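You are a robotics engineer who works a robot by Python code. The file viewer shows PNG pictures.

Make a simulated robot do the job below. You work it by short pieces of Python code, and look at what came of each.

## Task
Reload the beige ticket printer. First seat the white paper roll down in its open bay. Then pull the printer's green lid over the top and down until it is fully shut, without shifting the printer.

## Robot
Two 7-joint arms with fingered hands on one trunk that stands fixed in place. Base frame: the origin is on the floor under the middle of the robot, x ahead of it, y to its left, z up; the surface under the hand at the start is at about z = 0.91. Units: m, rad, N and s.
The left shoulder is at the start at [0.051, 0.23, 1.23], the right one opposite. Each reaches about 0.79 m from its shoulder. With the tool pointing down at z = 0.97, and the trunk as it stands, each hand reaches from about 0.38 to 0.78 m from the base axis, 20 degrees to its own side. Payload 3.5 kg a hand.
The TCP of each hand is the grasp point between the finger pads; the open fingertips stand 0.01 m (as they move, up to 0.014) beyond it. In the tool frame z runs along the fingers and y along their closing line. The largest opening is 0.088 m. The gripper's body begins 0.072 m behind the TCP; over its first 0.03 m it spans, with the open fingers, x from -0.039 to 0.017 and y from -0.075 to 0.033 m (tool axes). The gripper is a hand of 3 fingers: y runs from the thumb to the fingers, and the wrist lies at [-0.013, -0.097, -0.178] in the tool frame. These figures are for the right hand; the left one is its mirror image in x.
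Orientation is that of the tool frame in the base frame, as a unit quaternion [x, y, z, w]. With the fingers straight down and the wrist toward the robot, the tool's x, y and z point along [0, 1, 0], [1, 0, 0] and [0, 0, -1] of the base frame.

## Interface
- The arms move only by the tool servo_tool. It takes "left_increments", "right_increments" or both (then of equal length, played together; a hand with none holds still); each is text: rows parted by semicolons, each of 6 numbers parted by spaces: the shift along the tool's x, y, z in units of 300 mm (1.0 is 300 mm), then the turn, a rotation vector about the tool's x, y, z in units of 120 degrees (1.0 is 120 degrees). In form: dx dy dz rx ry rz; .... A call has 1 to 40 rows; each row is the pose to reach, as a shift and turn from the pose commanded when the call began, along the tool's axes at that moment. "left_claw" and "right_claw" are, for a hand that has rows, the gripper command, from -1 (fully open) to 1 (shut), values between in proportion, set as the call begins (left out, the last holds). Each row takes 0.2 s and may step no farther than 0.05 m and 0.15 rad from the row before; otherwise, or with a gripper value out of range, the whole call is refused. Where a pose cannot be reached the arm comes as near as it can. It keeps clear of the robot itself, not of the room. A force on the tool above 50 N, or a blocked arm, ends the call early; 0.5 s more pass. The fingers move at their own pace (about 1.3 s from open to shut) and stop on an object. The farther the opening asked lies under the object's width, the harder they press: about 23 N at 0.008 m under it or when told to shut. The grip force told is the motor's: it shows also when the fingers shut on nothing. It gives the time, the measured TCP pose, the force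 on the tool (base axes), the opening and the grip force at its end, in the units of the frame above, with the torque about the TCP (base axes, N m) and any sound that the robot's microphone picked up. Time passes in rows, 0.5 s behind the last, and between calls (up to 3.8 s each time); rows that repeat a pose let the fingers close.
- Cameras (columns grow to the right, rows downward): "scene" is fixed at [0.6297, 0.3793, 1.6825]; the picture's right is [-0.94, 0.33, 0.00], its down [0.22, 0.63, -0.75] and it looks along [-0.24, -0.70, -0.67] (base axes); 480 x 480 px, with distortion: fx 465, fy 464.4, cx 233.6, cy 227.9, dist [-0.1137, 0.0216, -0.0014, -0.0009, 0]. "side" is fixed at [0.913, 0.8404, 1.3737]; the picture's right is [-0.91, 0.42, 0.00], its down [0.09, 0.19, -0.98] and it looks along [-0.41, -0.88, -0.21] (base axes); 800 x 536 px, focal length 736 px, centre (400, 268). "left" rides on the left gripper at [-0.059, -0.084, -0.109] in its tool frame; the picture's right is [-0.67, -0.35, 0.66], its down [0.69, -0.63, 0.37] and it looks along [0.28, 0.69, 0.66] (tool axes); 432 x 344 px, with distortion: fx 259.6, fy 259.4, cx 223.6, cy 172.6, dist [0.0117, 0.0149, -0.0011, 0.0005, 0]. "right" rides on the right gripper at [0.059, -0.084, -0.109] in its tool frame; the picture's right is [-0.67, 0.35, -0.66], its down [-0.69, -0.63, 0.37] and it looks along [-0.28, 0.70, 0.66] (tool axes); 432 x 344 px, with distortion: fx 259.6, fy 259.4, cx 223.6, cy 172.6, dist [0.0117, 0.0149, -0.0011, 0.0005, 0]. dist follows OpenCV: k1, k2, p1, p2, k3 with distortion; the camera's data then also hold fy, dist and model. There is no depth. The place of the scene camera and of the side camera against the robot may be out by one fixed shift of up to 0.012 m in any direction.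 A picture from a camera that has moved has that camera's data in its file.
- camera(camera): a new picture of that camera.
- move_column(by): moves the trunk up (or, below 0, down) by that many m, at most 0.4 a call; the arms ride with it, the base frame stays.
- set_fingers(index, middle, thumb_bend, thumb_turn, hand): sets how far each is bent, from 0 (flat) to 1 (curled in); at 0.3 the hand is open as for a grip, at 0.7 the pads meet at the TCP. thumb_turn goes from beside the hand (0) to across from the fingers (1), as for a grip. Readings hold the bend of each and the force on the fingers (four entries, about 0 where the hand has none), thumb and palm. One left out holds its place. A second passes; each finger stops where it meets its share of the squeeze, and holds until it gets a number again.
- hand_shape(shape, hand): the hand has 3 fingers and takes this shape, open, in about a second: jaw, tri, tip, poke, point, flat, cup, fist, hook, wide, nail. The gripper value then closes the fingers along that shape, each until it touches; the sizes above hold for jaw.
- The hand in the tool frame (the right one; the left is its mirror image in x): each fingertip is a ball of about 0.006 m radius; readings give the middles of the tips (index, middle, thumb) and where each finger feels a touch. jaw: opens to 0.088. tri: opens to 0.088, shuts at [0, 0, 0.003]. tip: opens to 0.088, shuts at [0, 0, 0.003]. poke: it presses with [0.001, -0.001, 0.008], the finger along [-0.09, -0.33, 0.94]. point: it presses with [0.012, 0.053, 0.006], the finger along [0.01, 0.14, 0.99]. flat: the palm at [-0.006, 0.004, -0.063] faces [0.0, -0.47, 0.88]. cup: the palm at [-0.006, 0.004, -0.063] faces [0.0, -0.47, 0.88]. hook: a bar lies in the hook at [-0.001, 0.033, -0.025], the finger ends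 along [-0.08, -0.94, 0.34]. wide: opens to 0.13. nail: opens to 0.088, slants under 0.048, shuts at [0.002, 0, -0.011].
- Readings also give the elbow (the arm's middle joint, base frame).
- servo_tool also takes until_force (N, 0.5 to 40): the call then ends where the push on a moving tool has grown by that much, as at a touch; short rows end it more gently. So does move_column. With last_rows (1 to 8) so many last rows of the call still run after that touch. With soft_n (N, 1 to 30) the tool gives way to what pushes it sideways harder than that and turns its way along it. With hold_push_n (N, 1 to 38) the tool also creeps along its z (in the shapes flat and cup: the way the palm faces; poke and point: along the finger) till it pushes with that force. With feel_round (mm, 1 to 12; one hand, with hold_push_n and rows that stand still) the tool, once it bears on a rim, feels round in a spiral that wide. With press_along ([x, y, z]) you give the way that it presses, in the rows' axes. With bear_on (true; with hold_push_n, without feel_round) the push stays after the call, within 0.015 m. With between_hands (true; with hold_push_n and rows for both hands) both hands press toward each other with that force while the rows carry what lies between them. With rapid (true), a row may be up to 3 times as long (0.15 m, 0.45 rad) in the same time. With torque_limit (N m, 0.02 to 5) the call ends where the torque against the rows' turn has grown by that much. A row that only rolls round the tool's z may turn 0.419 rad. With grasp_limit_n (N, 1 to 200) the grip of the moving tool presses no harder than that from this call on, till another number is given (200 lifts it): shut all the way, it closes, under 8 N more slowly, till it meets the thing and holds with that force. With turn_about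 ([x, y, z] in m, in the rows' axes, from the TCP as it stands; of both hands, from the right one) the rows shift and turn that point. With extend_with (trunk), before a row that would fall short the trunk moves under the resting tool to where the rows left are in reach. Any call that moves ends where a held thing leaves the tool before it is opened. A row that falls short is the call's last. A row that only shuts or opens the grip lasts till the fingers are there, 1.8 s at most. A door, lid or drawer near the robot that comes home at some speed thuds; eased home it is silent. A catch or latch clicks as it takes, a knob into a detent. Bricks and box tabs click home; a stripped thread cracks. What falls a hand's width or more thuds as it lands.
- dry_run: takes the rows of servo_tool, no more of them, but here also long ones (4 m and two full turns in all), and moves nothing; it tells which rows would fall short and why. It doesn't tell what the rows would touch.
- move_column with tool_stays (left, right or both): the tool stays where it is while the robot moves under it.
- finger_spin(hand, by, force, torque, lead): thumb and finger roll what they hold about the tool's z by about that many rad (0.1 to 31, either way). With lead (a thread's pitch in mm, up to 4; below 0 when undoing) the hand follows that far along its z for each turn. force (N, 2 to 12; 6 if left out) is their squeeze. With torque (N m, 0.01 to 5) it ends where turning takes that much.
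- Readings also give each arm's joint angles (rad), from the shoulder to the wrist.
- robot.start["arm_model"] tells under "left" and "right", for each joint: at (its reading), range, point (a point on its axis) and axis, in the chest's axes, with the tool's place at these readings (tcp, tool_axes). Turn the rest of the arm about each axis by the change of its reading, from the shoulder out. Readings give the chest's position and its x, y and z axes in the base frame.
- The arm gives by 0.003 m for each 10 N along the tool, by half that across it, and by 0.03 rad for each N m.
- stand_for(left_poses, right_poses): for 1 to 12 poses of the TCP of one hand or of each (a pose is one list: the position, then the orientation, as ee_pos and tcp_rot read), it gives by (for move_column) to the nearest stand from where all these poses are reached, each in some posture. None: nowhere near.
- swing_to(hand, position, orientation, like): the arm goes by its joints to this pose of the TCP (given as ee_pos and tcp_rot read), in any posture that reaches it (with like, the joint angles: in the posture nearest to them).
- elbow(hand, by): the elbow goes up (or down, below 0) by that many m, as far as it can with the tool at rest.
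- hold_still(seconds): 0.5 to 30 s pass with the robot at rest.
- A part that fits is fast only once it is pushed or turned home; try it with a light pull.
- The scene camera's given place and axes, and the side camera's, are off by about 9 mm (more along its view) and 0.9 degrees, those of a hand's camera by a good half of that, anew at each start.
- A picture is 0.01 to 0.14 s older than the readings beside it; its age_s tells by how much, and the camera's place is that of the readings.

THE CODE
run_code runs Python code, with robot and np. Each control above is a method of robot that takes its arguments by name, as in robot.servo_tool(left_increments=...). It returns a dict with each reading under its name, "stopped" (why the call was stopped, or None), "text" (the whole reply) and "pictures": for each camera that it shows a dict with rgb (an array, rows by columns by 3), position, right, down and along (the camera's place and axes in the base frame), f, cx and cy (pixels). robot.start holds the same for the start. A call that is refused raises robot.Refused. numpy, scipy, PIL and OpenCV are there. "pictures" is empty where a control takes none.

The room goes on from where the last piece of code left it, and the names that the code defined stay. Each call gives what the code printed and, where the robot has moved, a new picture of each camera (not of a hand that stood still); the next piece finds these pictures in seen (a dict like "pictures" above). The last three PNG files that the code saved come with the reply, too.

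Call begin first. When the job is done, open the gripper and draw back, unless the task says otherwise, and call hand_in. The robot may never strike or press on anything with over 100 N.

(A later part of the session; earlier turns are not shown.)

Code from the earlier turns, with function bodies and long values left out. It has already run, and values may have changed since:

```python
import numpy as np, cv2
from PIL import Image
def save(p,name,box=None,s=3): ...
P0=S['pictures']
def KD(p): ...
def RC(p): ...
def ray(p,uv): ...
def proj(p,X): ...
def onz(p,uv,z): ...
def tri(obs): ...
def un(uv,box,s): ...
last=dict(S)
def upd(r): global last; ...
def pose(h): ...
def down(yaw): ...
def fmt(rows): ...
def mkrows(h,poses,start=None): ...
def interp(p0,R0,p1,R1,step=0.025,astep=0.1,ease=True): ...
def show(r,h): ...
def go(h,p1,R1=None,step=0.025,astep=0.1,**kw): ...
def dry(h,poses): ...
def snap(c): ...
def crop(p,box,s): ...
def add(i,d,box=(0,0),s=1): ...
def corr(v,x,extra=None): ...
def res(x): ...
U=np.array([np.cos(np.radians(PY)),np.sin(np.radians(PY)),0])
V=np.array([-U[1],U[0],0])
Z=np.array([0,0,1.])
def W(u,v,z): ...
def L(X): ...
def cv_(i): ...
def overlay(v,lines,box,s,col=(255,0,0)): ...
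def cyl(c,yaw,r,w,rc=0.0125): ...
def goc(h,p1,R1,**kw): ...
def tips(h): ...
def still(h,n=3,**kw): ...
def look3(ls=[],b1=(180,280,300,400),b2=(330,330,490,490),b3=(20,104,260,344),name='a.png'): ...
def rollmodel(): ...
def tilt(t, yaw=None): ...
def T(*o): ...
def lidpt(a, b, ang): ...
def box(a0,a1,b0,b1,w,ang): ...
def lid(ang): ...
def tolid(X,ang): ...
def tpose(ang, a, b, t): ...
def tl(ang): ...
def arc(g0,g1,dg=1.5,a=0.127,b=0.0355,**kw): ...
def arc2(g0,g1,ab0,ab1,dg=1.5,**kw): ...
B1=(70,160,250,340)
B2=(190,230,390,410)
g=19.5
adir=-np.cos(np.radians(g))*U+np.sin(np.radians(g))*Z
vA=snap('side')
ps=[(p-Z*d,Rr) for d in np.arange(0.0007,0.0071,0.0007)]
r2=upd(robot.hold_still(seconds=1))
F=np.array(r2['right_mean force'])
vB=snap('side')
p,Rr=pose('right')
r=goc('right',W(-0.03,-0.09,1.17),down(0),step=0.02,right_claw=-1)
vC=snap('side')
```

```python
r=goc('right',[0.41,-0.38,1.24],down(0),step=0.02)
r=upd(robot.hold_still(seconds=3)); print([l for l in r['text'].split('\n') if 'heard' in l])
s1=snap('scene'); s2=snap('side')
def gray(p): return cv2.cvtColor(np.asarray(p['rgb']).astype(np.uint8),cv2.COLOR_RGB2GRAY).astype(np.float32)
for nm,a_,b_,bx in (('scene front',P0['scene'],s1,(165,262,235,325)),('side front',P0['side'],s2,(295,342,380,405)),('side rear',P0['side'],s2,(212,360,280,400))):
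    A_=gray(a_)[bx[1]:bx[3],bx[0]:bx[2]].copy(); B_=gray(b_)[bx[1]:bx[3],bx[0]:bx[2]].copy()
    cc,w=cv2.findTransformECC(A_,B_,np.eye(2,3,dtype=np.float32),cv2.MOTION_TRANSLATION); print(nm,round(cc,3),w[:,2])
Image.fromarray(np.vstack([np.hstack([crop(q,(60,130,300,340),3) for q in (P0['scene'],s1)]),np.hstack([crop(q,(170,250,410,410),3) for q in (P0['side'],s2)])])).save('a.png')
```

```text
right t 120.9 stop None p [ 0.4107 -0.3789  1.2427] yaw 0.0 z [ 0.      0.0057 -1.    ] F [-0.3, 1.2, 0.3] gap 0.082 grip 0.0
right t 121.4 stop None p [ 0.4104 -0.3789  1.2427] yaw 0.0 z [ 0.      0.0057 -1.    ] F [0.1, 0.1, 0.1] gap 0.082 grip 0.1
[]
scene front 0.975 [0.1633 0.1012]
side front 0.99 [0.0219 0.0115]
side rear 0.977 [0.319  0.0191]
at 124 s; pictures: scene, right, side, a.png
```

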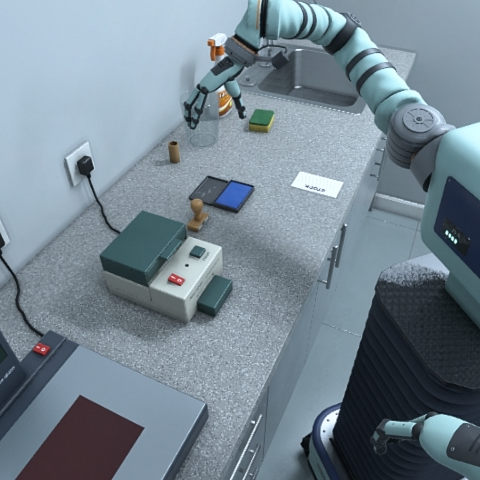

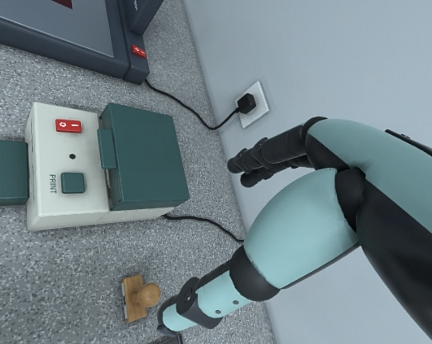

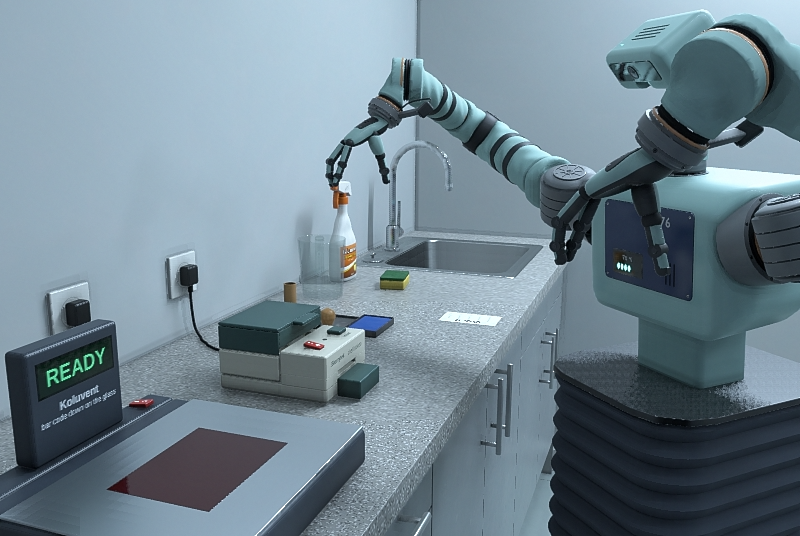

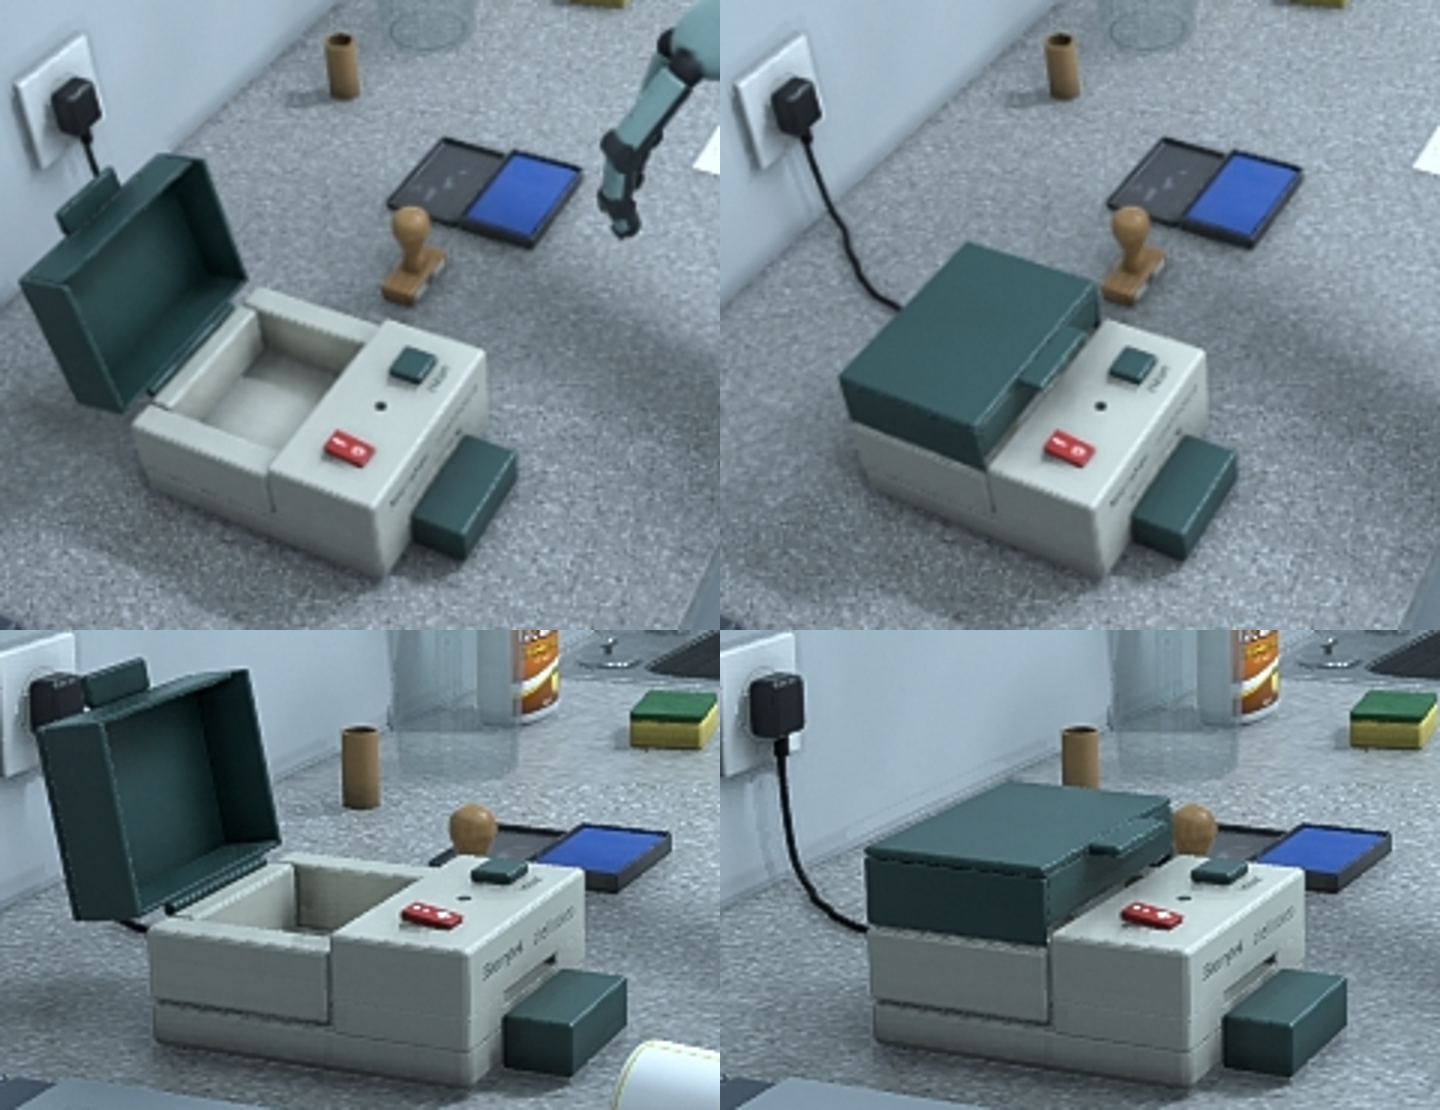

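Request:
hand_in()

```text
Handed in.
```

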